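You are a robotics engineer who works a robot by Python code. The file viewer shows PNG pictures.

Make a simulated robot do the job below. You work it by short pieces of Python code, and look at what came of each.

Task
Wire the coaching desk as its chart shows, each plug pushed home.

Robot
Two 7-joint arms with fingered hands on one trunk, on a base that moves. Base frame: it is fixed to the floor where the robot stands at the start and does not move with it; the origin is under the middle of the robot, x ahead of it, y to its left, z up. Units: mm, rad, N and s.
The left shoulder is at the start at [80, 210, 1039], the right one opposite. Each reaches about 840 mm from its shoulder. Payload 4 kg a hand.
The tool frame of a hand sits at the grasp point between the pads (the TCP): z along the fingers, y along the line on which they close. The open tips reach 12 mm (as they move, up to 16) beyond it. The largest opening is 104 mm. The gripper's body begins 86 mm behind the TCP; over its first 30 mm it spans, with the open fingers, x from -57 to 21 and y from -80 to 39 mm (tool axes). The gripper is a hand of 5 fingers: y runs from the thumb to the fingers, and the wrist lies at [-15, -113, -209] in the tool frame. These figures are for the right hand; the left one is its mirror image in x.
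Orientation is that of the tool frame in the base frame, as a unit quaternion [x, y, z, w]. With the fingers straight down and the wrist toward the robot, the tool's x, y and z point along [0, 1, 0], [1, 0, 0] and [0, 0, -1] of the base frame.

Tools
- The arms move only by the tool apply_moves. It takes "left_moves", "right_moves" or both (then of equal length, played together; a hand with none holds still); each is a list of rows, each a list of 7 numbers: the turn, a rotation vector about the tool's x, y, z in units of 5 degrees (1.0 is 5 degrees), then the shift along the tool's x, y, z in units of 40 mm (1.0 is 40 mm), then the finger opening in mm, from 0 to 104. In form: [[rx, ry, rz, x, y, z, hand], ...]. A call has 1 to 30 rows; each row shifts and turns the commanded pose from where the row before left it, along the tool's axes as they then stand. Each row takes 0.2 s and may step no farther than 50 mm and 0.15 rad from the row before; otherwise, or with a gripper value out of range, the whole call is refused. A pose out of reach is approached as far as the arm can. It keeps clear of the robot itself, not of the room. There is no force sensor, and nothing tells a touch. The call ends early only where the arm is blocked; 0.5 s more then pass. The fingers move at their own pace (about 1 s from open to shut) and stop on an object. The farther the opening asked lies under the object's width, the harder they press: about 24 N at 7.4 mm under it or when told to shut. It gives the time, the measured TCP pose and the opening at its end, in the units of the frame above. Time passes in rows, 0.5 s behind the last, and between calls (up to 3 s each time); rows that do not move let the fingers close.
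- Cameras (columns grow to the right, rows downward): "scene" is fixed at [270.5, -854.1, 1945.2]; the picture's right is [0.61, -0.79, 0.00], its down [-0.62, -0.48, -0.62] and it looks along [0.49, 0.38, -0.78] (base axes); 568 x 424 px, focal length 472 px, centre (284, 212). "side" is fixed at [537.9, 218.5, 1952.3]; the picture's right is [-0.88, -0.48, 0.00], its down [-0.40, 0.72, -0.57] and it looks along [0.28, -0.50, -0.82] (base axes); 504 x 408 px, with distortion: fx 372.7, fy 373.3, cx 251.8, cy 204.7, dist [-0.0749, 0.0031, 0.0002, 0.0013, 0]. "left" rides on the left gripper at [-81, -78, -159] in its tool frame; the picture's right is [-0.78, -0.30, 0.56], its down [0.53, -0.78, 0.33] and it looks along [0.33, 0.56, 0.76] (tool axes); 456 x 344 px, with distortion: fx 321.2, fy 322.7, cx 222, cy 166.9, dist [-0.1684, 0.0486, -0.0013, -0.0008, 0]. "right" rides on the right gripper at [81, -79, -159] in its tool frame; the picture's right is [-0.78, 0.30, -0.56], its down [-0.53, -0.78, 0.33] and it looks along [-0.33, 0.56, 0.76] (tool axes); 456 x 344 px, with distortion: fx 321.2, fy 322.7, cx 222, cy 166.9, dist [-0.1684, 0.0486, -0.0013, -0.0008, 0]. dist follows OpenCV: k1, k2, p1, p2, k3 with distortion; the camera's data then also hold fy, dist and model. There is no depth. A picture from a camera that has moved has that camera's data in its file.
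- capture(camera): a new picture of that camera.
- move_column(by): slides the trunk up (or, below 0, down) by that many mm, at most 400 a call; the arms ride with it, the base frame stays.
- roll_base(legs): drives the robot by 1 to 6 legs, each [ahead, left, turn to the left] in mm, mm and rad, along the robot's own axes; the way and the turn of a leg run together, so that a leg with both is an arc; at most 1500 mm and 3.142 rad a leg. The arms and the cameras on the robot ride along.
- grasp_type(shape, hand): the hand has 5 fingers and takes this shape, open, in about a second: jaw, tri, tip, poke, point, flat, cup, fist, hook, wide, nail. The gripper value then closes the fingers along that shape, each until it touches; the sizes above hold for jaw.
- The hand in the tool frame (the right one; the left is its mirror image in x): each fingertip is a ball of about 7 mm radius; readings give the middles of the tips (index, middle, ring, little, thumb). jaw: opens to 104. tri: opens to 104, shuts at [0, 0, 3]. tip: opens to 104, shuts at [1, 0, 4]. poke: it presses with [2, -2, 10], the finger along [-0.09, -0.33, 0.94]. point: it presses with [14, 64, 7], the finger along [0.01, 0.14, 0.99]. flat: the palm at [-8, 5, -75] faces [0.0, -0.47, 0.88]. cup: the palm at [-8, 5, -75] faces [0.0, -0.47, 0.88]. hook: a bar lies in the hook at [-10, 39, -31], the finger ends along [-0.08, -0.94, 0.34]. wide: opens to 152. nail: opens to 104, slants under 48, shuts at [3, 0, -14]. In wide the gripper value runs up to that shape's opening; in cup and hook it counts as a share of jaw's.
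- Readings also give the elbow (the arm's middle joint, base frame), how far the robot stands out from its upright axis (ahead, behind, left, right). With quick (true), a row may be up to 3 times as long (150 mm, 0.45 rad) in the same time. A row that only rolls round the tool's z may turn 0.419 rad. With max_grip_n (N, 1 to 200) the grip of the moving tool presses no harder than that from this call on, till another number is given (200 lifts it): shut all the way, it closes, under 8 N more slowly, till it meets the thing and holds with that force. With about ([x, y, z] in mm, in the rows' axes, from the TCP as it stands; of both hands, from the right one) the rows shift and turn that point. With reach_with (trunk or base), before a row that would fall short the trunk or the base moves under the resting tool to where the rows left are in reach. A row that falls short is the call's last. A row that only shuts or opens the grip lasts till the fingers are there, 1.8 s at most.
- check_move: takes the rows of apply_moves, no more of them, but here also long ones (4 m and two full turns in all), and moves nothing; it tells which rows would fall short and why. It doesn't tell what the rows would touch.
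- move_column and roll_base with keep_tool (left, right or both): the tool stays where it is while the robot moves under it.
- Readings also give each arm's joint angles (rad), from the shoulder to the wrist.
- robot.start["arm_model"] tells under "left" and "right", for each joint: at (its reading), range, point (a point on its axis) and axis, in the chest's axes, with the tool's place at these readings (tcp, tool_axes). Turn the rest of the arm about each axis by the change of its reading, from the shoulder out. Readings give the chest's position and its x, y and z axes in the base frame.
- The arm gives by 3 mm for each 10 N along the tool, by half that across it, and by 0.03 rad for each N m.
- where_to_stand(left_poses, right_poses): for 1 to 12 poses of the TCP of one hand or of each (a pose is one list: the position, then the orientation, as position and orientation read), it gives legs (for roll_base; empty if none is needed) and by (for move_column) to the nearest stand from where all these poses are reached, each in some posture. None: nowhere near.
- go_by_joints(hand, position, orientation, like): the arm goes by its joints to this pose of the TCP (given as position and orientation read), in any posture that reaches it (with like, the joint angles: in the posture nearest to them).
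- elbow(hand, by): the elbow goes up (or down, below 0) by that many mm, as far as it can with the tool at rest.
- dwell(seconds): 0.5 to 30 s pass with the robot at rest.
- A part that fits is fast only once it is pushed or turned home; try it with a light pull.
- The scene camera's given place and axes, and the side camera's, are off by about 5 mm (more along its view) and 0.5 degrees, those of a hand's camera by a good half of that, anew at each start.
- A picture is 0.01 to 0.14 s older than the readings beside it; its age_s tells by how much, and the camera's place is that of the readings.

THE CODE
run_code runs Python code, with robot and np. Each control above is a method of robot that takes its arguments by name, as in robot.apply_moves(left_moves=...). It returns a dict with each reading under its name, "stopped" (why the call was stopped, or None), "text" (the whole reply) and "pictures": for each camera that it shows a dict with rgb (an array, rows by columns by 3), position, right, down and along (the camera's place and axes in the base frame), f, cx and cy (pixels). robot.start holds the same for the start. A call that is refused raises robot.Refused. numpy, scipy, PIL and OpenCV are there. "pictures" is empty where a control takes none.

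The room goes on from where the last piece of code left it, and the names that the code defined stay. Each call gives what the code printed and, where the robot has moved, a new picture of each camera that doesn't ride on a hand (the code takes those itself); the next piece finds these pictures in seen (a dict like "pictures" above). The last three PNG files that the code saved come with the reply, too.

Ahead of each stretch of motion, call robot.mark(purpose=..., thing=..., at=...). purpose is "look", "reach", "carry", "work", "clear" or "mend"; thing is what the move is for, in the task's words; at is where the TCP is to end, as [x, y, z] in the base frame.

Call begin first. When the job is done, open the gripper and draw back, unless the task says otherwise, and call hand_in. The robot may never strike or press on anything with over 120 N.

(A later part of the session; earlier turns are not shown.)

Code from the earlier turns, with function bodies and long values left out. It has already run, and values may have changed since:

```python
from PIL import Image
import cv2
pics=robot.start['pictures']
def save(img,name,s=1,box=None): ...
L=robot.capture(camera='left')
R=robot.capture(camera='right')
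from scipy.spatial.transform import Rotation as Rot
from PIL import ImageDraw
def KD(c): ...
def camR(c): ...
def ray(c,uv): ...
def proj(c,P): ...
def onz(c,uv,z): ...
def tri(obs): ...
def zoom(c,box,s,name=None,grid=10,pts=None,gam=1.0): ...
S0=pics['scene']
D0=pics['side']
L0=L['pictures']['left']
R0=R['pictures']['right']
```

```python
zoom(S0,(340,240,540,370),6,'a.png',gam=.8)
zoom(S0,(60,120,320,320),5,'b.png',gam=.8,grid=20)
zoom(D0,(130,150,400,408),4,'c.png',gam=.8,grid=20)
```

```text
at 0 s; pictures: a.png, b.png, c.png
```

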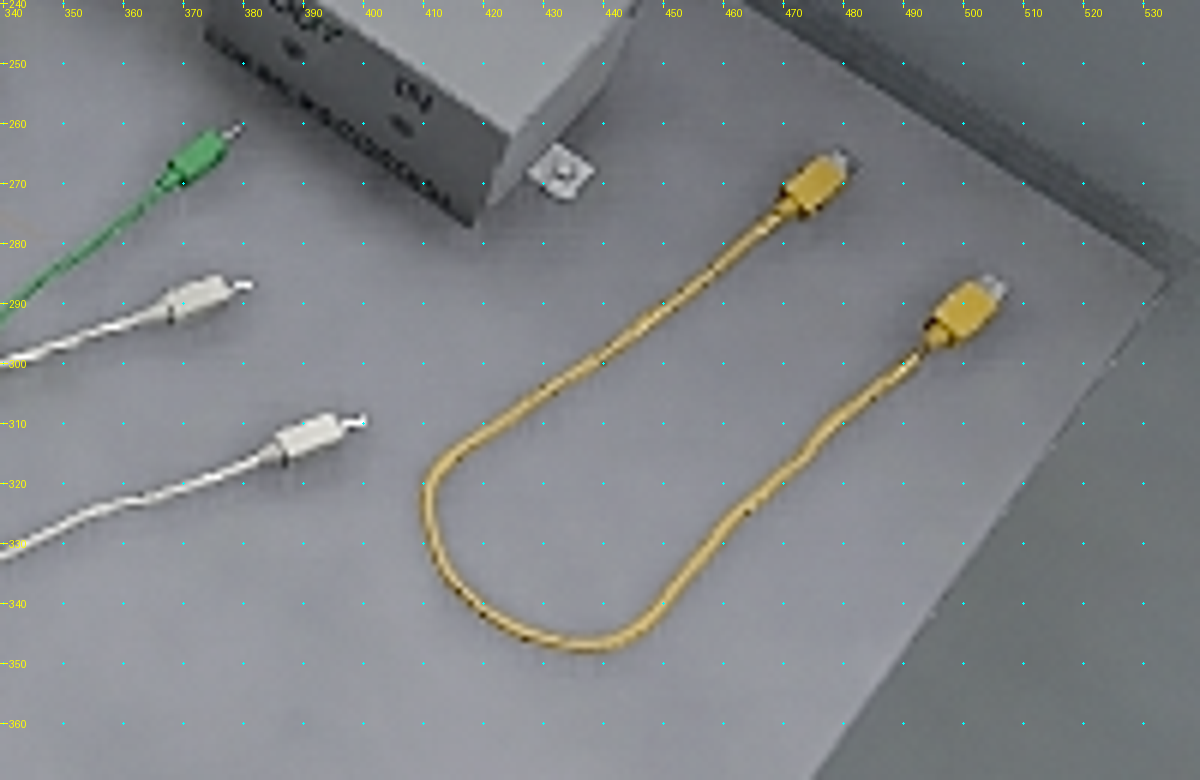

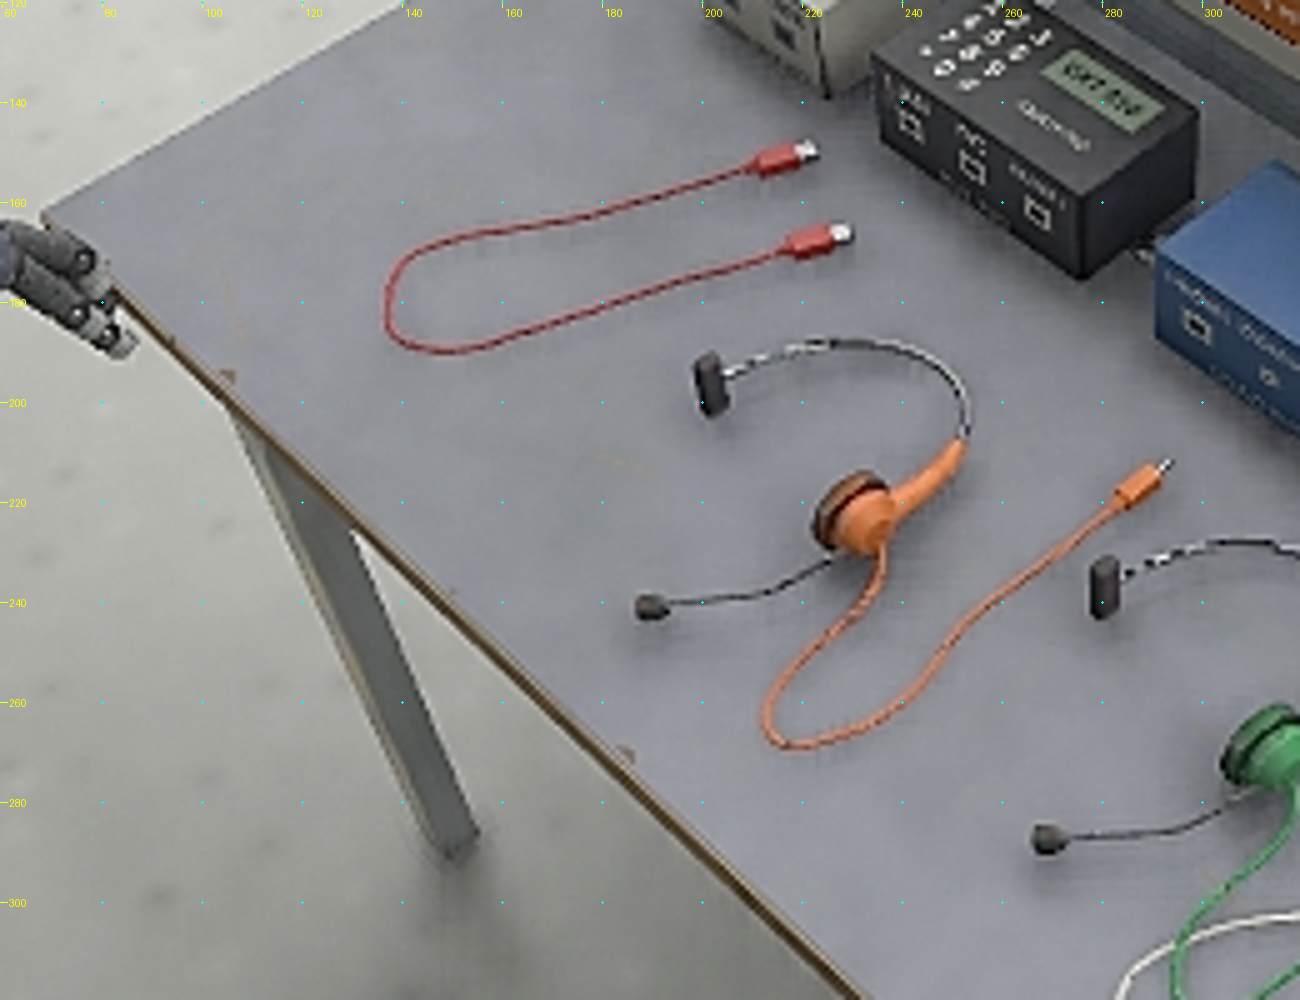

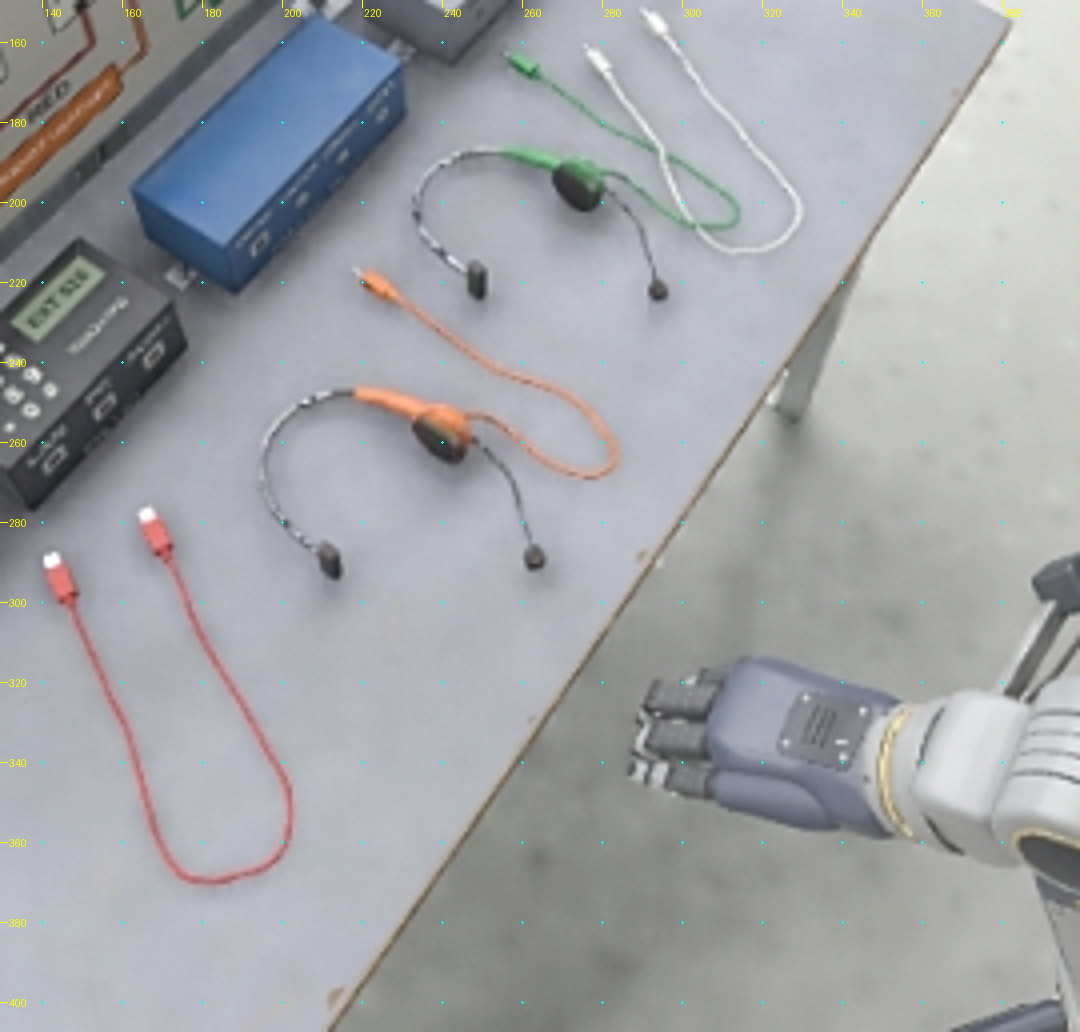

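```python
OB={'S':dict(oTFL=(197.6,105.4),oTFR=(223.3,122.4),oTBR=(246.5,107.4),oTBL=(220.8,90.8),oBFR=(224.9,139.5),oBFL=(200.5,122.6),DATA=(205.0,118.4),VOICE=(216.4,126.8),
dTFL=(233.5,130.1),dTFR=(276,159),dTBR=(299.5,141.6),dTBL=(257.4,114.6),dBFR=(275.8,175.8),dBFL=(235.8,147.6),LAN=(241.6,144.6),PC=(254,153.3),AUDIO=(267,162.3),
sTFL=(290.4,169.8),sTFR=(356.6,214.5),sTBR=(379.5,193.5),sTBL=(314.5,151.6),sBFR=(353.4,231.2),sBFL=(290.8,187.1),PHONE=(298.9,184.9),COACH=(313.2,194.8),AGENT=(328.4,205.6),REC=(343.9,216.8),
rTFL=(378.1,229.5),rTFR=(424.5,261.8),rTBR=(447.6,237.4),rTBL=(400.9,207.1),rBFR=(418.4,277.8),rBFL=(373.4,245.6),OUT=(388.5,247.8),IN=(406.5,260.6),
red1=(215.2,151.3),red2=(221.6,167.6),org=(286.8,216.6),grn=(372,265.5),wh1=(372,289),wh2=(390.7,312.1),ye1=(475,270),ye2=(500,291.3),micO=(189.6,240.8),micG=(269,287.2)),
'D':dict(oTFL=(87,313.9),oTFR=(119.5,280.1),oTBR=(96,261.6),oTBL=(62.5,293),oBFL=(95.8,322.4),oBFR=(125.4,289.8),DATA=(100.5,309.8),VOICE=(114.6,294.8),
dTFL=(131.4,267),dTFR=(173,224.9),dTBR=(149.3,208.6),dTBL=(107.8,249.3),dBFL=(137.8,277.6),dBFR=(176.5,236.1),LAN=(143.3,264.5),PC=(155.6,251.1),AUDIO=(167.9,238.3),
sTFL=(185.2,210.9),sTFR=(230.5,164.8),sTBR=(208.8,152.4),sTBL=(162.2,196.6),sBFL=(188.4,223.4),sBFR=(231.4,177.8),PHONE=(194.4,210.6),COACH=(204.9,199.5),AGENT=(215.1,188.4),REC=(224.9,178.1),
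rTFL=(242.1,152.8),rTFR=(264.5,130.2),rTBR=(242.4,119.2),rTBL=(219.6,141.2),rBFL=(242.4,165.9),rBFR=(264.2,143.5),OUT=(249.5,152.6),IN=(258.4,143.5),
red1=(144.8,295.2),red2=(168.4,283.7),org=(223.3,220.2),grn=(260,165.3),wh1=(278.8,164.3),wh2=(293.3,155.3),ye1=(253.3,117.3),ye2=(265.8,108.7),micO=(262.9,288.9),micG=(294,222.2)),
'L0':dict(oTFL=(133.2,56.2),oTFR=(173.1,23.2),oTBL=(131.4,29.9),oBFL=(155.9,72.8),oBFR=(194.4,42.5),DATA=(154.9,57.1),VOICE=(172.9,42.6),LAN=(214.8,10.2),dBFL=(212.1,29.8),red1=(205.4,52.7),red2=(235.5,43.2)),
'R0':dict(rTFL=(321.2,15.9),rTFR=(359.5,60.2),rTBR=(362.6,39.9),rBFL=(299.2,34.2),rBFR=(336.4,74.8),OUT=(321.5,38.8),IN=(336.4,55.2),sBFR=(279.5,14.2),grn=(306.8,54.8),wh1=(314.8,79.5),wh2=(333.5,105.2),ye1=(363.2,75.8),ye2=(378.2,96),micG=(228,58.4))}
CAM={'S':S0,'D':D0,'L0':L0,'R0':R0}
names=sorted(set(k for o in OB.values() for k in o))
P0={}
for n in OB['S']:
    P,r=tri([(CAM[c],OB[c][n]) for c in ('S','D')]);P0[n]=P
    P2,r2=tri([(CAM[c],OB[c][n]) for c in OB if n in OB[c]])
    print(n,P,r,P2,r2)
```

```text
oTFL [1105.33  152.4   924.89] [4.5, 4.5] [1104.5   150.11  928.11] [5.8, 3.9, 3.3]
oTFR [1091.75   24.89  925.38] [2.9, 2.9] [1090.9    22.91  928.2 ] [4.0, 2.9, 3.1]
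oTBR [1195.19   13.96  925.92] [3.0, 3.0] [1195.19   13.96  925.92] [3.0, 3.0]
oTBL [1210.76  142.42  926.93] [5.1, 5.1] [1209.62  138.96  930.26] [6.7, 4.9, 5.0]
oBFR [1093.05   27.31  849.85] [4.7, 4.7] [1092.37   23.8   852.46] [6.2, 5.0, 5.5]
oBFL [1105.98  153.73  848.67] [4.7, 4.7] [1105.73  150.8   850.97] [6.2, 4.3, 4.5]
DATA [1099.61  119.96  888.38] [3.7, 3.7] [1099.32  117.16  890.39] [5.1, 3.6, 4.3]
VOICE [1094.05   62.38  885.98] [4.0, 4.0] [1093.13   59.12  889.62] [5.7, 4.2, 5.0]
dTFL [1085.77  -25.87  925.58] [4.4, 4.4] [1085.77  -25.87  925.58] [4.4, 4.4]
dTFR [1066.54 -212.32  921.98] [2.0, 2.0] [1066.54 -212.32  921.98] [2.0, 2.0]
dTBR [1171.76 -224.37  924.03] [3.2, 3.2] [1171.76 -224.37  924.03] [3.2, 3.2]
dTBL [1191.4   -37.12  924.4 ] [3.8, 3.8] [1191.4   -37.12  924.4 ] [3.8, 3.8]
dBFR [1066.13 -211.78  848.47] [3.4, 3.4] [1066.13 -211.78  848.47] [3.4, 3.4]
dBFL [1086.97  -25.81  846.97] [3.8, 3.8] [1085.76  -29.19  850.96] [5.4, 4.5, 5.3]
LAN [1079.96  -61.    886.17] [3.8, 3.8] [1078.53  -64.27  890.37] [5.3, 4.6, 5.2]
PC [1074.24 -118.28  886.03] [4.1, 4.1] [1074.24 -118.28  886.03] [4.1, 4.1]
AUDIO [1067.75 -176.3   886.1 ] [3.7, 3.7] [1067.75 -176.3   886.1 ] [3.7, 3.7]
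sTFL [1059.22 -274.93  923.49] [4.6, 4.6] [1059.22 -274.93  923.49] [4.6, 4.6]
sTFR [1032.67 -521.85  923.11] [2.2, 2.2] [1032.67 -521.85  923.11] [2.2, 2.2]
sTBR [1134.26 -533.69  925.76] [1.4, 1.4] [1134.26 -533.69  925.76] [1.4, 1.4]
sTBL [1165.   -286.59  922.23] [2.8, 2.8] [1165.   -286.59  922.23] [2.8, 2.8]
sBFR [1032.61 -522.46  846.63] [2.9, 2.9] [1034.48 -521.87  841.05] [1.9, 5.5, 3.9]
sBFL [1060.93 -275.67  843.81] [3.8, 3.8] [1060.93 -275.67  843.81] [3.8, 3.8]
PHONE [1053.47 -310.88  884.2 ] [3.4, 3.4] [1053.47 -310.88  884.2 ] [3.4, 3.4]
COACH [1047.33 -367.89  884.44] [3.2, 3.2] [1047.33 -367.89  884.44] [3.2, 3.2]
AGENT [1041.44 -426.68  884.13] [3.7, 3.7] [1041.44 -426.68  884.13] [3.7, 3.7]
REC [1035.26 -484.65  883.15] [4.0, 4.0] [1035.26 -484.65  883.15] [4.0, 4.0]
rTFL [1025.75 -594.6   921.17] [2.3, 2.3] [1027.6  -594.28  916.49] [1.5, 4.5, 3.3]
rTFR [1008.77 -741.13  920.92] [1.8, 1.8] [1010.39 -742.66  915.77] [2.4, 3.7, 3.0]
rTBR [1116.05 -754.3   920.37] [1.9, 1.9] [1117.97 -753.9   916.98] [1.2, 3.7, 3.0]
rTBL [1131.43 -605.31  921.32] [1.8, 1.8] [1131.43 -605.31  921.32] [1.8, 1.8]
rBFR [1008.49 -743.24  844.45] [2.3, 2.3] [1010.21 -743.37  839.95] [1.6, 4.3, 3.0]
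rBFL [1025.08 -594.05  846.31] [3.3, 3.3] [1026.85 -593.65  841.31] [2.3, 5.5, 3.5]
OUT [1018.45 -638.92  883.04] [3.1, 3.1] [1020.3  -638.85  878.07] [2.2, 5.2, 3.3]
IN [1011.01 -697.53  883.82] [3.0, 3.0] [1013.08 -697.49  878.6 ] [2.0, 5.3, 3.6]
red1 [1027.68   11.47  853.4 ] [3.9, 3.9] [1027.17    8.31  855.96] [5.3, 4.2, 4.9]
red2 [985.44 -55.63 853.75] [4.1, 4.1] [984.65 -59.49 856.57] [5.6, 5.0, 6.0]
org [ 956.01 -341.05  853.13] [4.8, 4.8] [ 956.01 -341.05  853.13] [4.8, 4.8]
grn [ 964.04 -626.01  850.69] [4.1, 4.1] [ 965.31 -626.41  846.12] [3.4, 5.6, 2.7]
wh1 [ 901.16 -663.95  852.66] [4.7, 4.7] [ 902.33 -664.52  847.69] [3.9, 6.4, 2.9]
wh2 [ 873.04 -735.54  851.01] [4.1, 4.1] [ 873.82 -736.07  847.59] [3.5, 5.1, 1.9]
ye1 [1119.97 -853.59  849.86] [2.3, 2.3] [1122.49 -854.72  844.21] [1.8, 4.6, 3.2]
ye2 [1100.38 -932.23  846.78] [1.9, 1.9] [1102.14 -933.14  842.94] [1.4, 3.4, 2.2]
micO [ 715.93 -182.01  861.48] [4.5, 4.5] [ 715.93 -182.01  861.48] [4.5, 4.5]
micG [ 736.59 -449.38  859.51] [3.7, 3.7] [ 736.87 -448.76  855.96] [2.8, 5.2, 2.7]
at 0 s; pictures: none, as the robot has not moved
```

```python
from scipy.optimize import least_squares
def corr(c,p):
    c2=dict(c);M=Rot.from_rotvec(p[3:6]).as_matrix()@camR(c)
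    c2['position']=np.array(c['position'])+p[:3];c2['right'],c2['down'],c2['along']=M.T
    return c2
cn=['S','D','L0','R0'];pn=list(P0)
def res(x):
    r=[];pts=dict(zip(pn,x[26:].reshape(-1,3)))
    for i,c in enumerate(cn):
        p=x[6*i:6*i+6];cc=corr(CAM[c],p);ks=list(OB[c])
        r+=list(((proj(cc,[pts[k] for k in ks])-np.array([OB[c][k] for k in ks]))/0.4).ravel())
        s=1 if i<2 else .55
        r+=list(p[:3]/(4*s))+list(p[3:]/(np.radians(.35)*s))
    z0,h=x[24:26]
    for k in pn:
        if k[1:3] in('TF','TB'): r.append((pts[k][2]-z0-h)/.5)
        elif k[1:3]=='BF': r.append((pts[k][2]-z0)/.5)
    return np.array(r)
x0=np.r_[np.zeros(24),846,77,np.array([P0[k] for k in pn]).ravel()]
sol=least_squares(res,x0,x_scale='jac');x=sol.x
print(x[:24].reshape(4,6)*[1,1,1,57.3,57.3,57.3],x[24:26],np.sqrt(np.mean(sol.fun**2)))
P1=dict(zip(pn,x[26:].reshape(-1,3)))
CC={c:corr(CAM[c],x[6*i:6*i+6]) for i,c in enumerate(cn)}
corS,corD=x[:6].copy(),x[6:12].copy()
Z0=x[24]
F=np.array([P1[k] for k in pn if k[1:3] in('TF','BF') or k.isupper()])
m=np.polyfit(F[:,1],F[:,0],1);psi=-np.arctan(m[0]);print('psi',np.degrees(psi),m)
A=np.array([np.cos(psi),np.sin(psi),0]);B=np.array([-np.sin(psi),np.cos(psi),0]);UP=np.array([0,0,1.])
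O=np.array([m[1],0,Z0])
def desk(P): return (np.array(P)-O)@np.array([A,B,UP]).T
def world(p): return O+np.array(p)@np.array([A,B,UP])
for k in pn: print(k,P1[k],desk(P1[k]))
def topview(c,z=3,s=1.0,ar=(-520,260),br=(-1100,330)):
    aa=np.arange(ar[1],ar[0],-1/s);bb=np.arange(br[1],br[0],-1/s)
    g=np.stack(np.meshgrid(aa,bb,indexing='ij'),-1).reshape(-1,2)
    W=O+g[:,:1]*A+g[:,1:]*B+z*UP
    uv=proj(c,W).reshape(len(aa),len(bb),2).astype(np.float32)
    im=cv2.remap(c['rgb'],uv[...,0],uv[...,1],cv2.INTER_CUBIC)
    im=Image.fromarray(im);d=ImageDraw.Draw(im)
    st=100 if s<2 else 20
    for a in range(-(-ar[0]//st)*st,ar[1],st):
        d.text((2,(ar[1]-a)*s-5),str(a),fill=(255,255,0))
        for b in range(-(-br[0]//st)*st,br[1],st):
            X,Y=(br[1]-b)*s,(ar[1]-a)*s;d.line([(X-3,Y),(X+3,Y)],fill=(0,255,255));d.line([(X,Y-3),(X,Y+3)],fill=(0,255,255))
    for b in range(-(-br[0]//st)*st,br[1],st): d.text(((br[1]-b)*s-8,2),str(b),fill=(255,255,0))
    return im
topview(CC['S']).save('a.png');topview(CC['D']).save('b.png')
```

```text
[[ 1.06 -0.61 -2.96  0.11  0.04 -0.08]
 [-4.02 -0.11  2.04 -0.11  0.29 -0.04]
 [ 0.17  2.51 -2.58  0.16  0.29  0.12]
 [ 0.72 -2.29  2.85 -0.18 -0.27 -0.25]] [850.45  75.85] 0.5187996522176169
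psi -6.383570278697807 [   0.11 1082.51]
oTFL [1099.58  149.74  926.34] [  0.32 150.71  75.9 ]
oTFR [1085.84   23.    926.32] [ 0.75 23.22 75.88]
oTBR [1189.4    10.65  926.32] [105.05  22.47  75.88]
oTBL [1206.36  139.02  926.45] [107.63 151.93  76.  ]
oBFR [1087.43   23.47  850.5 ] [ 2.29 23.87  0.06]
oBFL [1099.82  149.97  850.37] [  0.53 150.96  -0.07]
DATA [1094.03  116.62  888.82] [ -1.51 117.17  38.37]
VOICE [1087.9    58.69  888.3 ] [-1.16 58.92 37.85]
dTFL [1080.2   -29.1   926.34] [  0.94 -29.17  75.89]
dTFR [1059.04 -215.55  926.17] [   0.64 -216.82   75.72]
dTBR [1164.64 -227.48  926.27] [ 106.92 -216.94   75.83]
dTBL [1184.78  -40.56  926.24] [106.15 -28.94  75.8 ]
dBFR [1059.51 -214.72  850.5 ] [   1.02 -215.94    0.06]
dBFL [1079.88  -29.47  850.38] [  0.67 -29.58  -0.07]
LAN [1073.43  -64.35  888.92] [ -1.87 -64.96  38.47]
PC [1067.72 -121.49  888.18] [  -1.18 -122.38   37.74]
AUDIO [1061.02 -179.41  888.54] [  -1.41 -180.69   38.1 ]
sTFL [1052.1  -277.83  926.28] [   0.67 -279.48   75.83]
sTFR [1025.36 -523.82  926.36] [   1.45 -526.93   75.92]
sTBR [1128.06 -535.8   926.5 ] [ 104.85 -527.41   76.05]
sTBL [1156.84 -289.61  926.18] [ 106.07 -279.55   75.74]
sBFR [1024.76 -524.17  850.48] [   0.89 -527.34    0.03]
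sBFL [1052.04 -278.67  850.26] [   0.71 -280.33   -0.18]
PHONE [1046.22 -313.64  887.38] [  -1.19 -315.73   36.93]
COACH [1039.86 -370.45  887.96] [  -1.19 -372.9    37.52]
AGENT [1033.62 -428.97  887.93] [  -0.89 -431.75   37.48]
REC [1027.1  -486.63  887.27] [  -0.95 -489.78   36.82]
rTFL [1017.3  -595.78  926.13] [   1.44 -599.33   75.68]
rTFR [ 999.38 -742.4   926.19] [  -0.07 -747.04   75.75]
rTBR [1106.88 -754.11  926.38] [ 108.06 -746.72   75.94]
rTBL [1122.51 -606.82  926.26] [ 107.23 -598.61   75.81]
rBFR [ 999.83 -743.18  850.49] [   0.46 -747.76    0.05]
rBFL [1017.13 -595.22  850.58] [   1.21 -598.8     0.13]
OUT [1010.   -639.81  887.78] [  -0.92 -643.91   37.34]
IN [1002.76 -697.72  888.4 ] [  -1.68 -702.26   37.95]
red1 [1021.57    7.87  855.21] [-61.44   1.04   4.76]
red2 [979.09 -60.06 855.98] [-96.1  -71.18   5.53]
org [ 948.59 -343.55  857.1 ] [ -94.89 -356.31    6.65]
grn [ 954.86 -627.36  856.68] [ -57.1  -637.66    6.23]
wh1 [ 892.26 -664.7   858.26] [-115.16 -681.74    7.81]
wh2 [ 863.89 -735.39  858.75] [-135.5  -755.14    8.3 ]
ye1 [1109.81 -853.06  855.71] [ 121.98 -844.74    5.27]
ye2 [1089.17 -930.48  855.12] [ 110.07 -923.97    4.67]
micO [ 710.03 -184.8   865.88] [-349.62 -225.07   15.43]
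micG [ 729.89 -451.17  865.53] [-300.26 -487.58   15.08]
at 0 s; pictures: a.png, b.png
```

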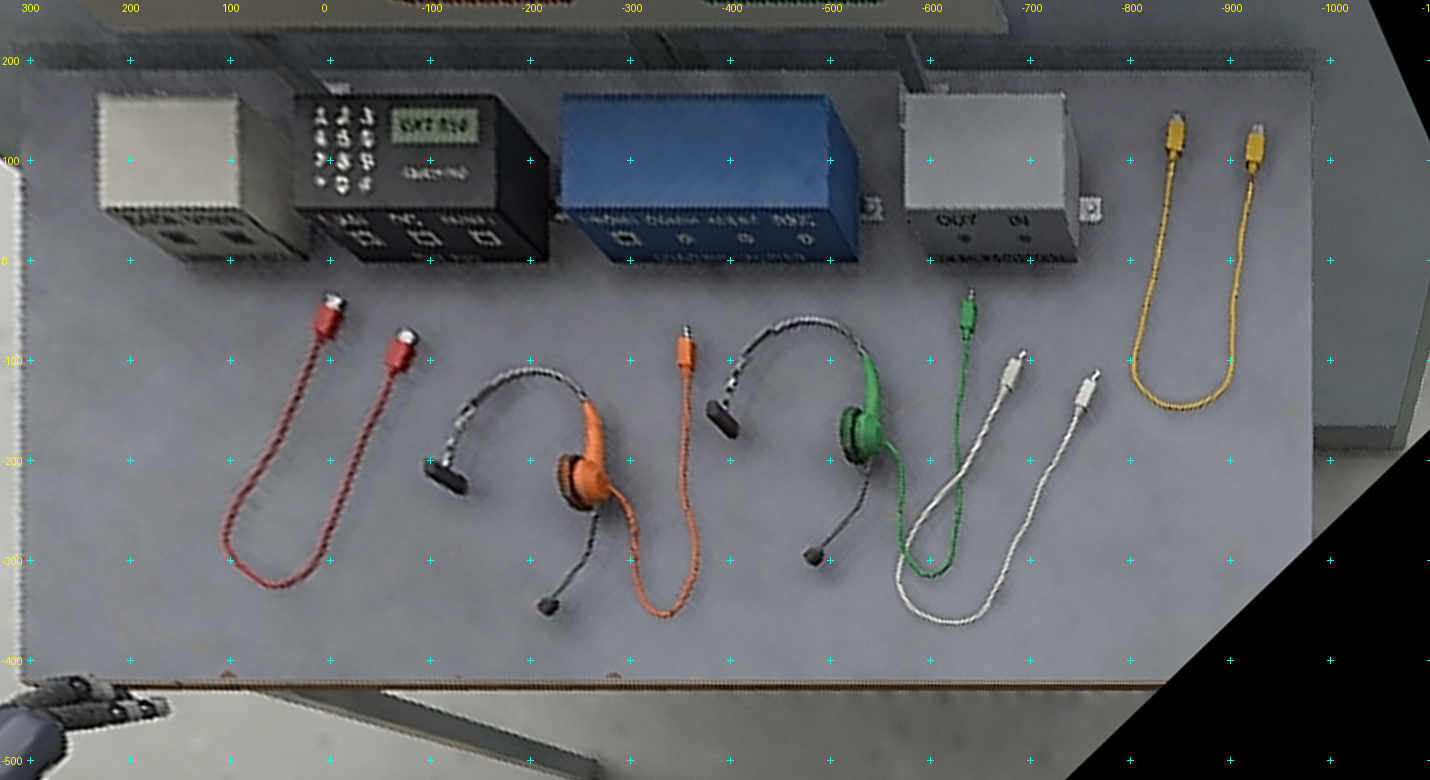

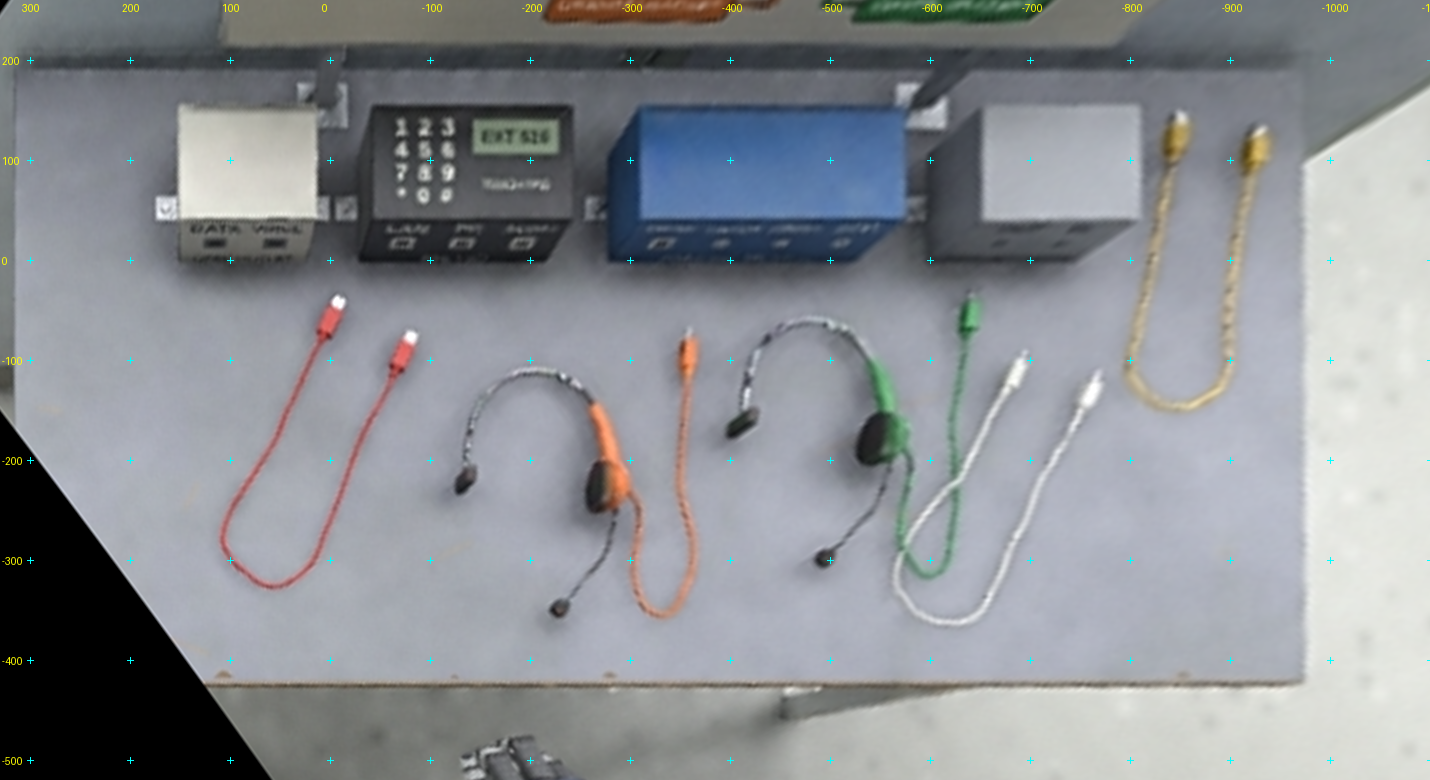

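```python
AM=robot.start['arm_model']
def fk(h,q,allp=False):
    m=AM[h];T=np.eye(4);pts=[]
    for i in range(7):
        ax=np.array(m['axis'][i]);ax/=np.linalg.norm(ax);p=np.array(m['point'][i])
        pts.append(T[:3,:3]@p+T[:3,3])
        Rr=Rot.from_rotvec(ax*(q[i]-m['at'][i])).as_matrix();M=np.eye(4);M[:3,:3]=Rr;M[:3,3]=p-Rr@p;T=T@M
    P=T[:3,:3]@np.array(m['tcp'])+T[:3,3];Rm=T[:3,:3]@np.array(m['tool_axes']).T
    return (P,Rm,pts) if allp else (P,Rm)
def ik(h,P,Rm,q0,w=1.0):
    rg=np.array(AM[h]['range']);q0=np.clip(q0,rg[:,0]+.02,rg[:,1]-.02)
    def f(q):
        p,r=fk(h,q);return np.r_[p-P,300*Rot.from_matrix(r@Rm.T).as_rotvec(),w*(q-q0)]
    s=least_squares(f,q0,bounds=(rg[:,0],rg[:,1]));return s.x,np.linalg.norm(s.fun[:6])
def Rtool(h,yaw,lean,opt='B'):
    # yaw: plug heading relative to desk normal (deg), lean back (deg)
    a=np.cos(np.radians(yaw))*A+np.sin(np.radians(yaw))*B;t=np.radians(lean)
    z=a*np.sin(t)-UP*np.cos(t);f=a*np.cos(t)+UP*np.sin(t)
    sg=(-1 if h=='right' else 1)*(1 if opt=='B' else -1)
    x=sg*f;return np.array([x,np.cross(z,x),z]).T
def pose(P,Rm): return list(map(float,P))+list(map(float,Rot.from_matrix(Rm).as_quat()))
for h,p in (('right',(-20,-373,38)),('right',(120,-924,8)),('left',(120,-845,8)),('left',(-20,59,38))):
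    ps=[pose(world(p),Rtool(h,0,25))]
    r=robot.where_to_stand(**{h+'_poses':ps});print(h,p,r['text'])
r=robot.where_to_stand(right_poses=[pose(world((300,-400,100)),Rtool('right',0,25))]);print(r['text'])
r=robot.where_to_stand(right_poses=[pose(world((400,-400,100)),Rtool('right',0,25))]);print(r['text'])
print(desk([0,0,0]))
Dk=np.array([A,B,UP]).T
for a0 in (-720,-680):
  for col in (100,200,300):
    for db in (-100,0,100,200):
        C=world((a0,-373+db,0));C[2]=1039+col
        q,e=ik('right',Dk.T@(world((-20,-373,38))-C),Dk.T@Rtool('right',0,25),np.array([.5,.5,-.5,1.,1.,-1,0]))
        print(a0,col,db,q,round(e,1),fk('right',q,True)[2][3]+[0,0,C[2]])
```

```text
right (-20, -373, 38) legs: [[450.0, -75.0, 0.0]]
by: 0.0
right (120, -924, 8) legs: [[525.0, -600.0, 0.0]]
by: 0.0
left (120, -845, 8) legs: [[525.0, -600.0, 0.0], [0.0, 0.0, -0.524]]
by: 0.0
left (-20, 59, 38) legs: [[450.0, 0.0, 0.0]]
by: 0.0
legs: [[600.0, -375.0, 0.0], [0.0, 0.0, 0.524]]
by: 100.0
legs: None
by: None
[-1075.79  -120.36  -850.45]
-720 100 -100 [-0.24  1.33 -0.6   0.36  1.07 -1.02 -1.41] 0.0 [ 359.69 -150.92 1051.26]
-720 100 0 [ 0.02  1.21 -0.64  0.63  1.12 -1.16 -1.44] 0.0 [ 353.27 -224.69 1019.92]
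-720 100 100 [ 0.21  1.18 -0.61  0.7   1.16 -1.28 -1.57] 0.0 [ 340.54 -275.65 1009.76]
-720 100 200 [ 0.35  1.2  -0.55  0.61  1.2  -1.38 -1.77] 0.0 [ 332.05 -311.9  1017.07]
-720 200 -100 [-0.33  1.29 -0.43  0.03  1.09 -0.82 -1.71] 1.5 [ 348.62 -122.82 1139.96]
-720 200 0 [-0.04  1.11 -0.59  0.44  1.14 -0.99 -1.65] 0.0 [ 339.57 -207.58 1091.42]
-720 200 100 [ 0.16  1.07 -0.58  0.53  1.17 -1.12 -1.77] 0.0 [ 327.89 -258.99 1080.49]
-720 200 200 [ 0.3   1.11 -0.51  0.42  1.19 -1.23 -1.98] 0.0 [ 325.13 -293.58 1091.43]
-720 300 -100 [-0.34  1.13 -0.37  0.03  1.16 -0.65 -1.88] 31.2 [ 328.43 -126.43 1194.55]
-720 300 0 [-0.17  1.12 -0.35  0.03  1.18 -0.78 -2.04] 10.3 [ 337.28 -171.02 1191.97]
-720 300 100 [ 0.01  1.11 -0.33  0.03  1.19 -0.92 -2.18] 3.8 [ 339.15 -218.54 1191.07]
-720 300 200 [ 0.19  1.12 -0.34  0.03  1.19 -1.03 -2.31] 11.4 [ 333.8  -264.86 1192.31]
-680 100 -100 [-0.12  1.19 -0.73  0.73  1.04 -1.08 -1.18] 0.0 [ 350.5  -187.98 1014.17]
-680 100 0 [ 0.12  1.1  -0.73  0.93  1.09 -1.2  -1.28] 0.0 [ 335.52 -252.86  991.16]
-680 100 100 [ 0.32  1.06 -0.69  0.98  1.15 -1.32 -1.44] 0.0 [ 316.26 -299.54  980.85]
-680 100 200 [ 0.47  1.08 -0.62  0.91  1.2  -1.43 -1.64] 0.0 [ 302.39 -333.69  984.06]
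-680 200 -100 [-0.18  1.07 -0.7   0.57  1.07 -0.89 -1.36] 0.0 [ 331.92 -175.72 1081.91]
-680 200 0 [ 0.09  0.97 -0.73  0.79  1.1  -1.02 -1.45] 0.0 [ 314.51 -241.75 1057.15]
-680 200 100 [ 0.29  0.93 -0.69  0.85  1.14 -1.15 -1.62] 0.0 [ 295.62 -285.91 1047.45]
-680 200 200 [ 0.43  0.95 -0.62  0.77  1.18 -1.27 -1.83] 0.0 [ 286.14 -317.54 1052.47]
-680 300 -100 [-0.36  1.11 -0.38  0.03  1.15 -0.67 -1.86] 0.7 [ 325.13 -122.99 1190.91]
-680 300 0 [-0.04  0.92 -0.59  0.46  1.17 -0.84 -1.77] 0.0 [ 306.36 -209.26 1144.1 ]
-680 300 100 [ 0.18  0.87 -0.58  0.54  1.19 -0.98 -1.91] 0.0 [ 291.78 -257.27 1134.11]
-680 300 200 [ 0.32  0.92 -0.51  0.43  1.2  -1.11 -2.12] 0.0 [ 291.36 -289.53 1144.22]
at 0 s; pictures: scene, side
```

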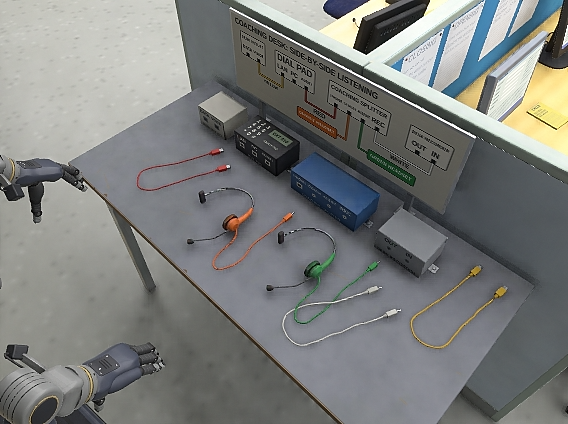

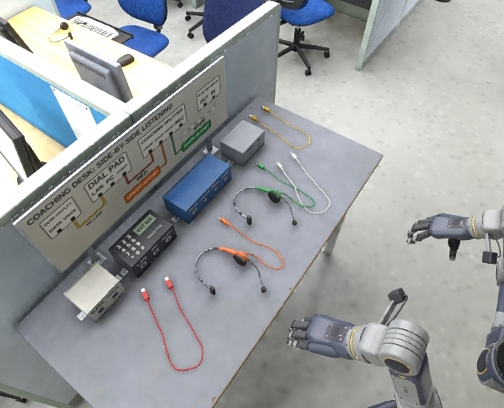

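```python
ST={}
def upd(r):
    for k,v in r.items():
        if k not in('pictures',): ST[k]=v
    return r
upd(robot.start)
def leg_to(a,b,yaw=0):
    x,y,th=ST['robot x, y, heading'];T=world((a,b,0))[:2]-[x,y]
    d=np.array([[np.cos(th),np.sin(th)],[-np.sin(th),np.cos(th)]])@T;t=psi+np.radians(yaw)-th
    V=np.eye(2) if abs(t)<1e-6 else np.array([[np.sin(t),-(1-np.cos(t))],[1-np.cos(t),np.sin(t)]])/t
    v=np.linalg.solve(V,d);return [float(v[0]),float(v[1]),float(t)]
lg=leg_to(-650,-340);print(lg)
robot.mark(purpose='reach',thing='orange headset plug',at=[float(v) for v in world((-95,-356,8))])
r=upd(robot.move_column(by=130));print(r['stopped'])
r=upd(robot.roll_base(legs=[lg]));print(r['text'])
r=upd(robot.grasp_type(shape='tip',hand='right'));print(r['text'])
```

```text
[409.8983399950881, -241.31234963564225, -0.11541431939572877]
None
time_s: 5.5
left_position: [904.5, -365.7, 1261.6]
left_orientation: [0.745, 0.667, -0.001, -0.003]
left_opening: 103.7
left_shape: jaw
left_fingertips: [[-5.3, 57.9, 2.7], [10.5, 58.4, 4.6], [28.2, 59.2, 0.3], [43.1, 57.1, -19.0], [-0.1, -59.2, 2.1]]
left_joint angles: [-0.902, 1.747, 0.387, 1.08, -1.0, -2.016, 0.049]
left_elbow: [664.9, -324.3, 1200.2]
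right_position: [693.2, -735.4, 1196.4]
right_orientation: [0.745, 0.667, 0.0, -0.002]
right_opening: 103.5
right_shape: jaw
right_fingertips: [[6.0, 58.3, 2.8], [-11.0, 59.5, 3.8], [-27.8, 59.6, 0.5], [-43.0, 57.8, -18.8], [0.1, -58.8, 1.9]]
right_joint angles: [1.525, 1.555, -0.482, 1.712, 1.595, -2.016, 0.164]
right_elbow: [435.9, -782.6, 1143.0]
trunk travel left (down, up): [-542.0, 298.0]
robot x, y, heading: [411.5, -270.5, -0.108]
stands out: [581.0, 270.0, 298.0, 566.0]
chest position: [410.4, -270.9, 1166.3]
chest axes: [[0.9939, -0.1103, -0.0026], [0.1103, 0.9939, 0.0024], [0.0023, -0.0027, 1.0]]
time_s: 6.4
left_position: [904.3, -365.1, 1262.0]
left_orientation: [0.745, 0.667, -0.001, -0.002]
left_opening: 103.7
left_shape: jaw
left_fingertips: [[-5.3, 57.9, 2.7], [10.5, 58.4, 4.6], [28.2, 59.2, 0.3], [43.1, 57.1, -19.0], [-0.1, -59.2, 2.1]]
left_joint angles: [-0.904, 1.745, 0.387, 1.082, -1.0, -2.016, 0.051]
left_elbow: [663.7, -324.0, 1199.2]
right_position: [690.5, -734.9, 1194.8]
right_orientation: [0.745, 0.667, 0.0, -0.002]
right_opening: 97.6
right_shape: tip
right_fingertips: [[-0.6, 57.6, 2.2], [-8.8, -3.2, -41.3], [-25.3, -7.8, -51.6], [-36.4, -8.4, -55.1], [0.1, -58.8, 1.9]]
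right_joint angles: [1.527, 1.555, -0.48, 1.712, 1.595, -2.016, 0.166]
right_elbow: [436.6, -780.8, 1146.2]
trunk travel left (down, up): [-542.0, 298.0]
robot x, y, heading: [411.5, -270.5, -0.108]
stands out: [580.0, 270.0, 298.0, 566.0]
chest position: [410.4, -269.5, 1167.1]
chest axes: [[0.9939, -0.1103, -0.0019], [0.1103, 0.9939, 0.002], [0.0016, -0.0022, 1.0]]
at 7 s; pictures: scene, side
```

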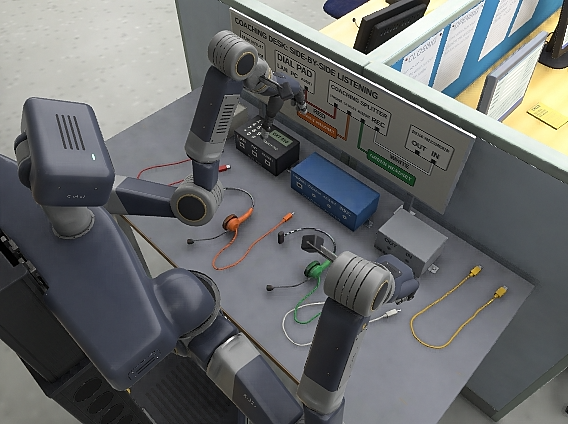

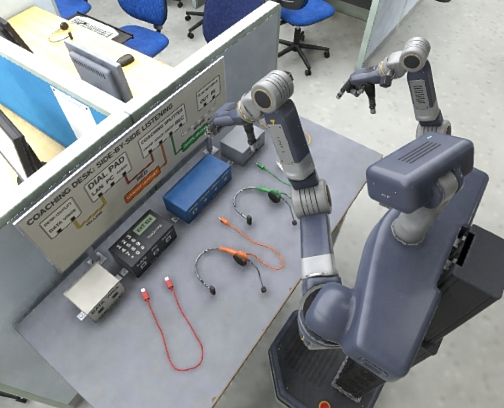

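```python
def chestT():
    return np.array(ST['chest position']),np.array(ST['chest axes']).T
def reach(h,p,yaw,lean,opt='A',C=None,q0=None):
    C0,Rc=chestT()
    if C is not None: C0=world(C)
    if q0 is None: q0=np.array([.0,1.,-.6,.8,1.,-1.5,1.5]) if h=='right' else np.array([.0,1.,.6,.8,-1.,-1.5,-1.5])
    q,e=ik(h,Rc.T@(world(p)-C0),Rc.T@Rtool(h,yaw,lean,opt),q0)
    el=desk(C0+Rc@fk(h,q,True)[2][3])
    return q,round(e,1),el
print(desk(ST['chest position']))
for h,p,yaw in (('right',(-99,-356,8),0),('right',(-17,-373,38),0),('right',(-60,-638,8),0),('right',(-17,-432,38),0),('right',(-135,-755,8),-23),('right',(-17,-702,38),0),
   ('left',(-96,-71,8),-25),('left',(-17,-316,38),0),('left',(-61,1,8),-25),('left',(-17,-181,38),0)):
    print(h,p,*reach(h,p,yaw,15))
def cap(n):
    return robot.capture(camera=n)['pictures'][n]
R1=cap('right');L1=cap('left');ST1=dict(ST)
save(np.hstack([L1['rgb'],R1['rgb']]),'a.png',2)
zoom(seen['side'],(320,20,460,140),8,'b.png')
```

```text
[-637.97 -342.56  316.65]
right (-99, -356, 8) [-0.17  1.22 -1.38  0.98  0.66 -2.01  2.68] 0.0 [-279.89 -521.44  210.81]
right (-17, -373, 38) [-0.29  1.27 -1.05  0.59  0.34 -1.88  2.35] 0.0 [-282.9  -485.81  218.91]
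right (-60, -638, 8) [ 0.53  0.9  -1.05  1.34  0.06 -1.87  1.98] 0.0 [-371.34 -680.87  122.2 ]
right (-17, -432, 38) [-0.1   1.19 -1.04  0.82  0.28 -1.93  2.29] 0.0 [-284.36 -540.67  196.54]
right (-135, -755, 8) [ 0.71  0.75 -0.85  1.43 -0.17 -2.01  1.96] 0.0 [-422.49 -689.1    88.07]
right (-17, -702, 38) [ 0.56  1.05 -1.01  1.15  0.15 -1.75  1.86] 0.0 [-353.39 -700.97  158.28]
left (-96, -71, 8) [-0.9   0.86  1.32  1.68 -1.01 -1.16  0.64] 0.0 [-435.81 -316.93  116.47]
left (-17, -316, 38) [-0.71  1.19  0.57  0.55 -1.22 -1.7   2.  ] 0.0 [-360.48 -316.26  190.5 ]
left (-61, 1, 8) [-0.61  0.93  1.27  1.51 -0.95 -1.09  0.49] 0.0 [-375.48 -281.15  133.62]
left (-17, -181, 38) [-0.63  1.    0.66  0.99 -1.23 -1.62  1.62] 0.0 [-370.86 -284.62  141.41]
at 9 s; pictures: a.png, b.png
```

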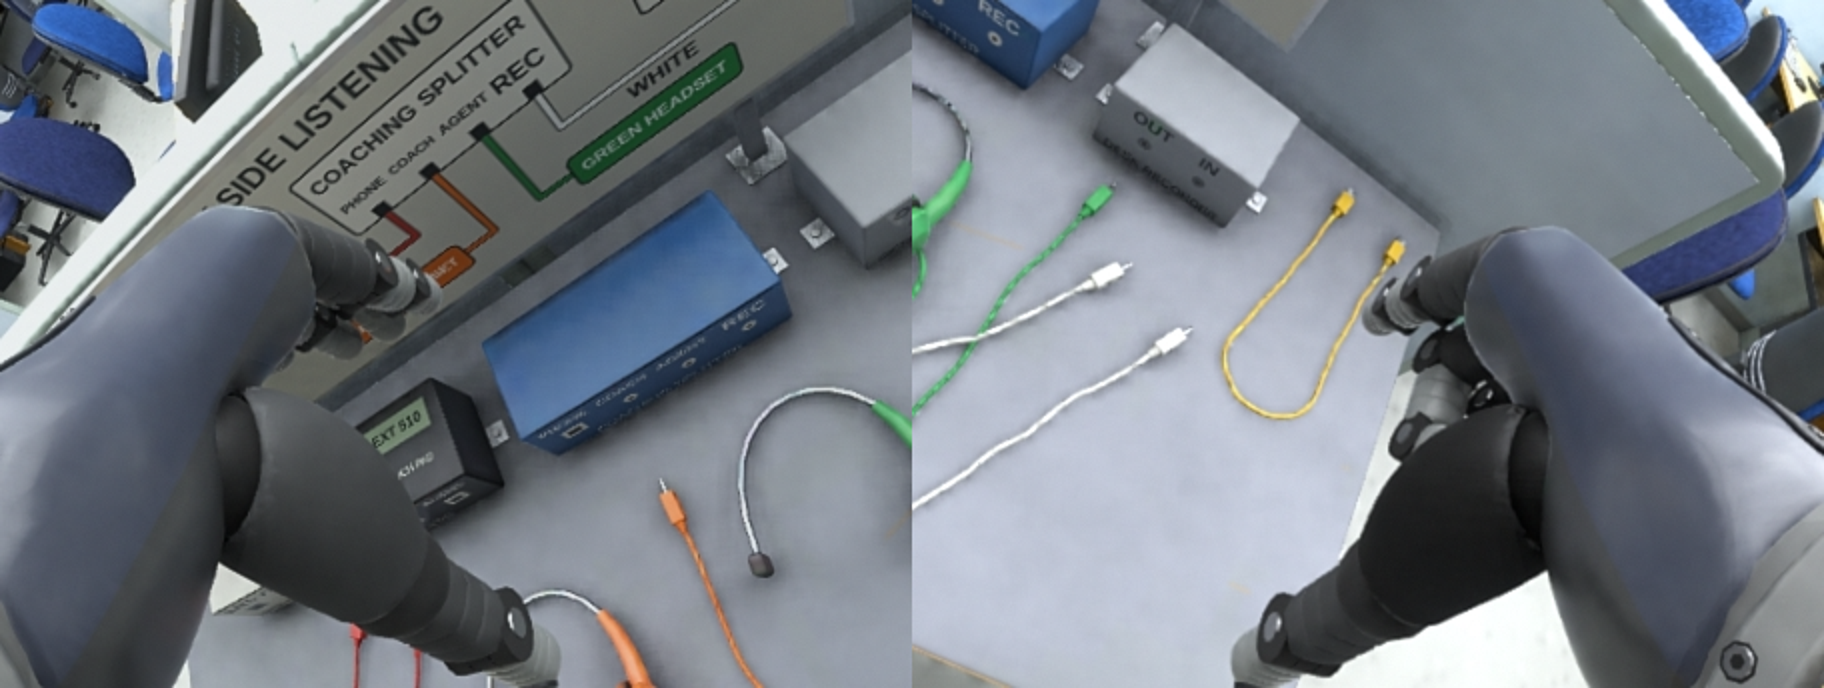

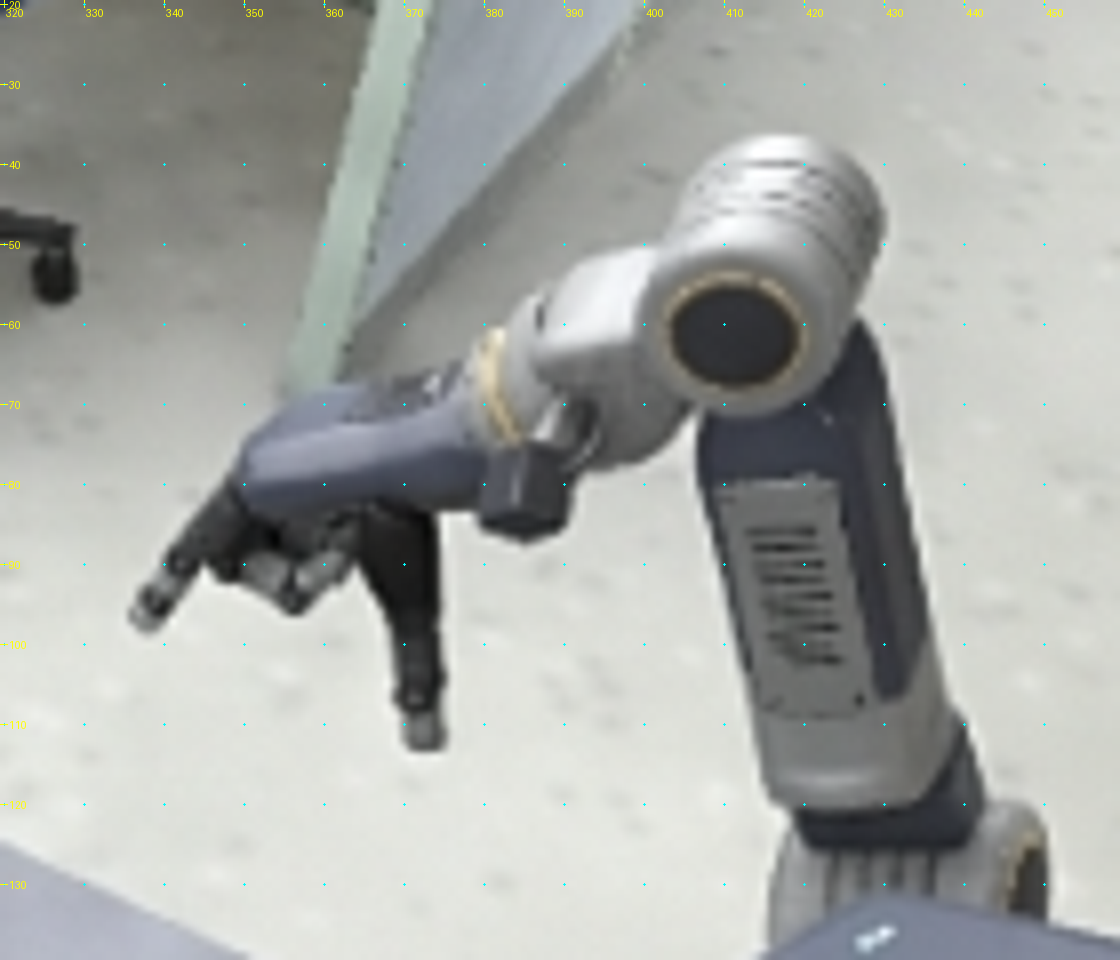

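```python
def bestik(h,p,yaw,lean,C,opt='A',Rc=None,q0=None):
    if Rc is None: Rc=chestT()[1]
    rg=np.array(AM[h]['range']);P=Rc.T@(world(p)-world(C));Rm=Rc.T@Rtool(h,yaw,lean,opt)
    if q0 is None: q0=np.array([.0,1.,-1,.8,.3,-1.7,2]) if h=='right' else np.array([.0,1.,1,.8,-.3,-1.7,-2])
    def f(q):
        pp,r=fk(h,q);u=(q-rg.mean(1))/(rg[:,1]-rg[:,0])*2
        return np.r_[pp-P,300*Rot.from_matrix(r@Rm.T).as_rotvec(),u**4]
    s=least_squares(f,q0,bounds=(rg[:,0],rg[:,1]));q=s.x
    return q,round(np.linalg.norm(s.fun[:6]),1),round(np.min(np.minimum(q-rg[:,0],rg[:,1]-q)),2),desk(world(C)+Rc@fk(h,q,True)[2][3])
for hz in (317,380):
  print('chest z',hz)
  for h,p,yaw in (('right',(-99,-356,8),0),('right',(-17,-373,38),0),('right',(-60,-638,8),0),('right',(-17,-432,38),0),('right',(-135,-755,8),-23),('right',(-17,-702,38),0),
   ('left',(-96,-71,8),-25),('left',(-17,-316,38),0),('left',(-61,1,8),-25),('left',(-17,-181,38),0)):
    print(h,p,*bestik(h,p,yaw,15,(-638,-343,hz)))
zoom(L1,(230,90,410,280),6,'a.png')
zoom(R1,(0,0,260,190),5,'b.png')
```

```text
chest z 317
right (-99, -356, 8) [-0.2   1.52 -1.94  0.98  1.29 -1.76  2.85] 0.0 0.15 [-262.17 -508.99  308.59]
right (-17, -373, 38) [-0.83  1.32  1.23  0.59 -1.84 -1.52  1.97] 0.0 0.49 [-379.2  -324.62  235.56]
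right (-60, -638, 8) [-0.73  1.07  1.33  1.34 -1.5  -1.16  1.22] 0.0 0.85 [-379.09 -362.64  167.59]
right (-17, -432, 38) [-0.85  1.27  1.25  0.82 -1.81 -1.43  1.78] 0.0 0.58 [-385.96 -324.44  222.44]
right (-135, -755, 8) [-0.55  1.07  1.4   1.43 -1.58 -1.2   1.33] 0.0 0.81 [-347.2  -396.1   171.23]
right (-17, -702, 38) [-0.46  1.16  1.23  1.15 -1.49 -1.15  1.15] 0.0 0.86 [-324.82 -412.    190.91]
left (-96, -71, 8) [-0.91  0.92  1.39  1.68 -1.05 -1.1   0.61] 0.0 0.89 [-431.56 -329.34  131.57]
left (-17, -316, 38) [-0.82  1.33  1.22  0.55 -1.84 -1.53  1.99] 0.0 0.47 [-377.15 -355.61  237.52]
left (-61, 1, 8) [-0.61  0.96  1.31  1.51 -0.97 -1.06  0.47] 0.0 0.95 [-372.42 -286.68  141.52]
left (-17, -181, 38) [-0.81  1.23  1.26  0.99 -1.75 -1.34  1.6 ] 0.0 0.67 [-380.62 -346.9   210.19]
chest z 380
right (-99, -356, 8) [-1.11  1.1   1.34  0.86 -1.76 -1.42  2.03] 0.0 0.59 [-460.   -304.59  239.22]
right (-17, -373, 38) [-0.77  1.21  1.14  0.46 -1.73 -1.47  2.09] 0.0 0.43 [-372.44 -344.19  267.73]
right (-60, -638, 8) [-0.7   0.91  1.29  1.24 -1.4  -1.12  1.35] 0.0 0.89 [-394.47 -384.72  191.7 ]
right (-17, -432, 38) [-0.8   1.15  1.21  0.72 -1.72 -1.38  1.89] 0.0 0.63 [-384.97 -342.11  252.43]
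right (-135, -755, 8) [-0.54  0.92  1.38  1.33 -1.47 -1.17  1.46] 0.0 0.84 [-367.73 -412.69  194.52]
right (-17, -702, 38) [-0.43  1.02  1.18  1.06 -1.4  -1.1   1.26] 0.0 0.91 [-339.38 -428.41  216.27]
left (-96, -71, 8) [-0.9   0.65  1.29  1.58 -0.88 -1.1   0.82] 0.0 0.91 [-465.14 -281.57  137.97]
left (-17, -316, 38) [-0.76  1.22  1.13  0.41 -1.72 -1.49  2.12] 0.0 0.38 [-369.21 -335.33  270.22]
left (-61, 1, 8) [-0.58  0.74  1.2   1.41 -0.83 -1.02  0.64] 0.0 0.99 [-405.37 -253.97  153.72]
left (-17, -181, 38) [-0.78  1.1   1.23  0.9  -1.66 -1.29  1.71] 0.0 0.72 [-384.31 -329.46  238.74]
at 9 s; pictures: a.png, b.png
```

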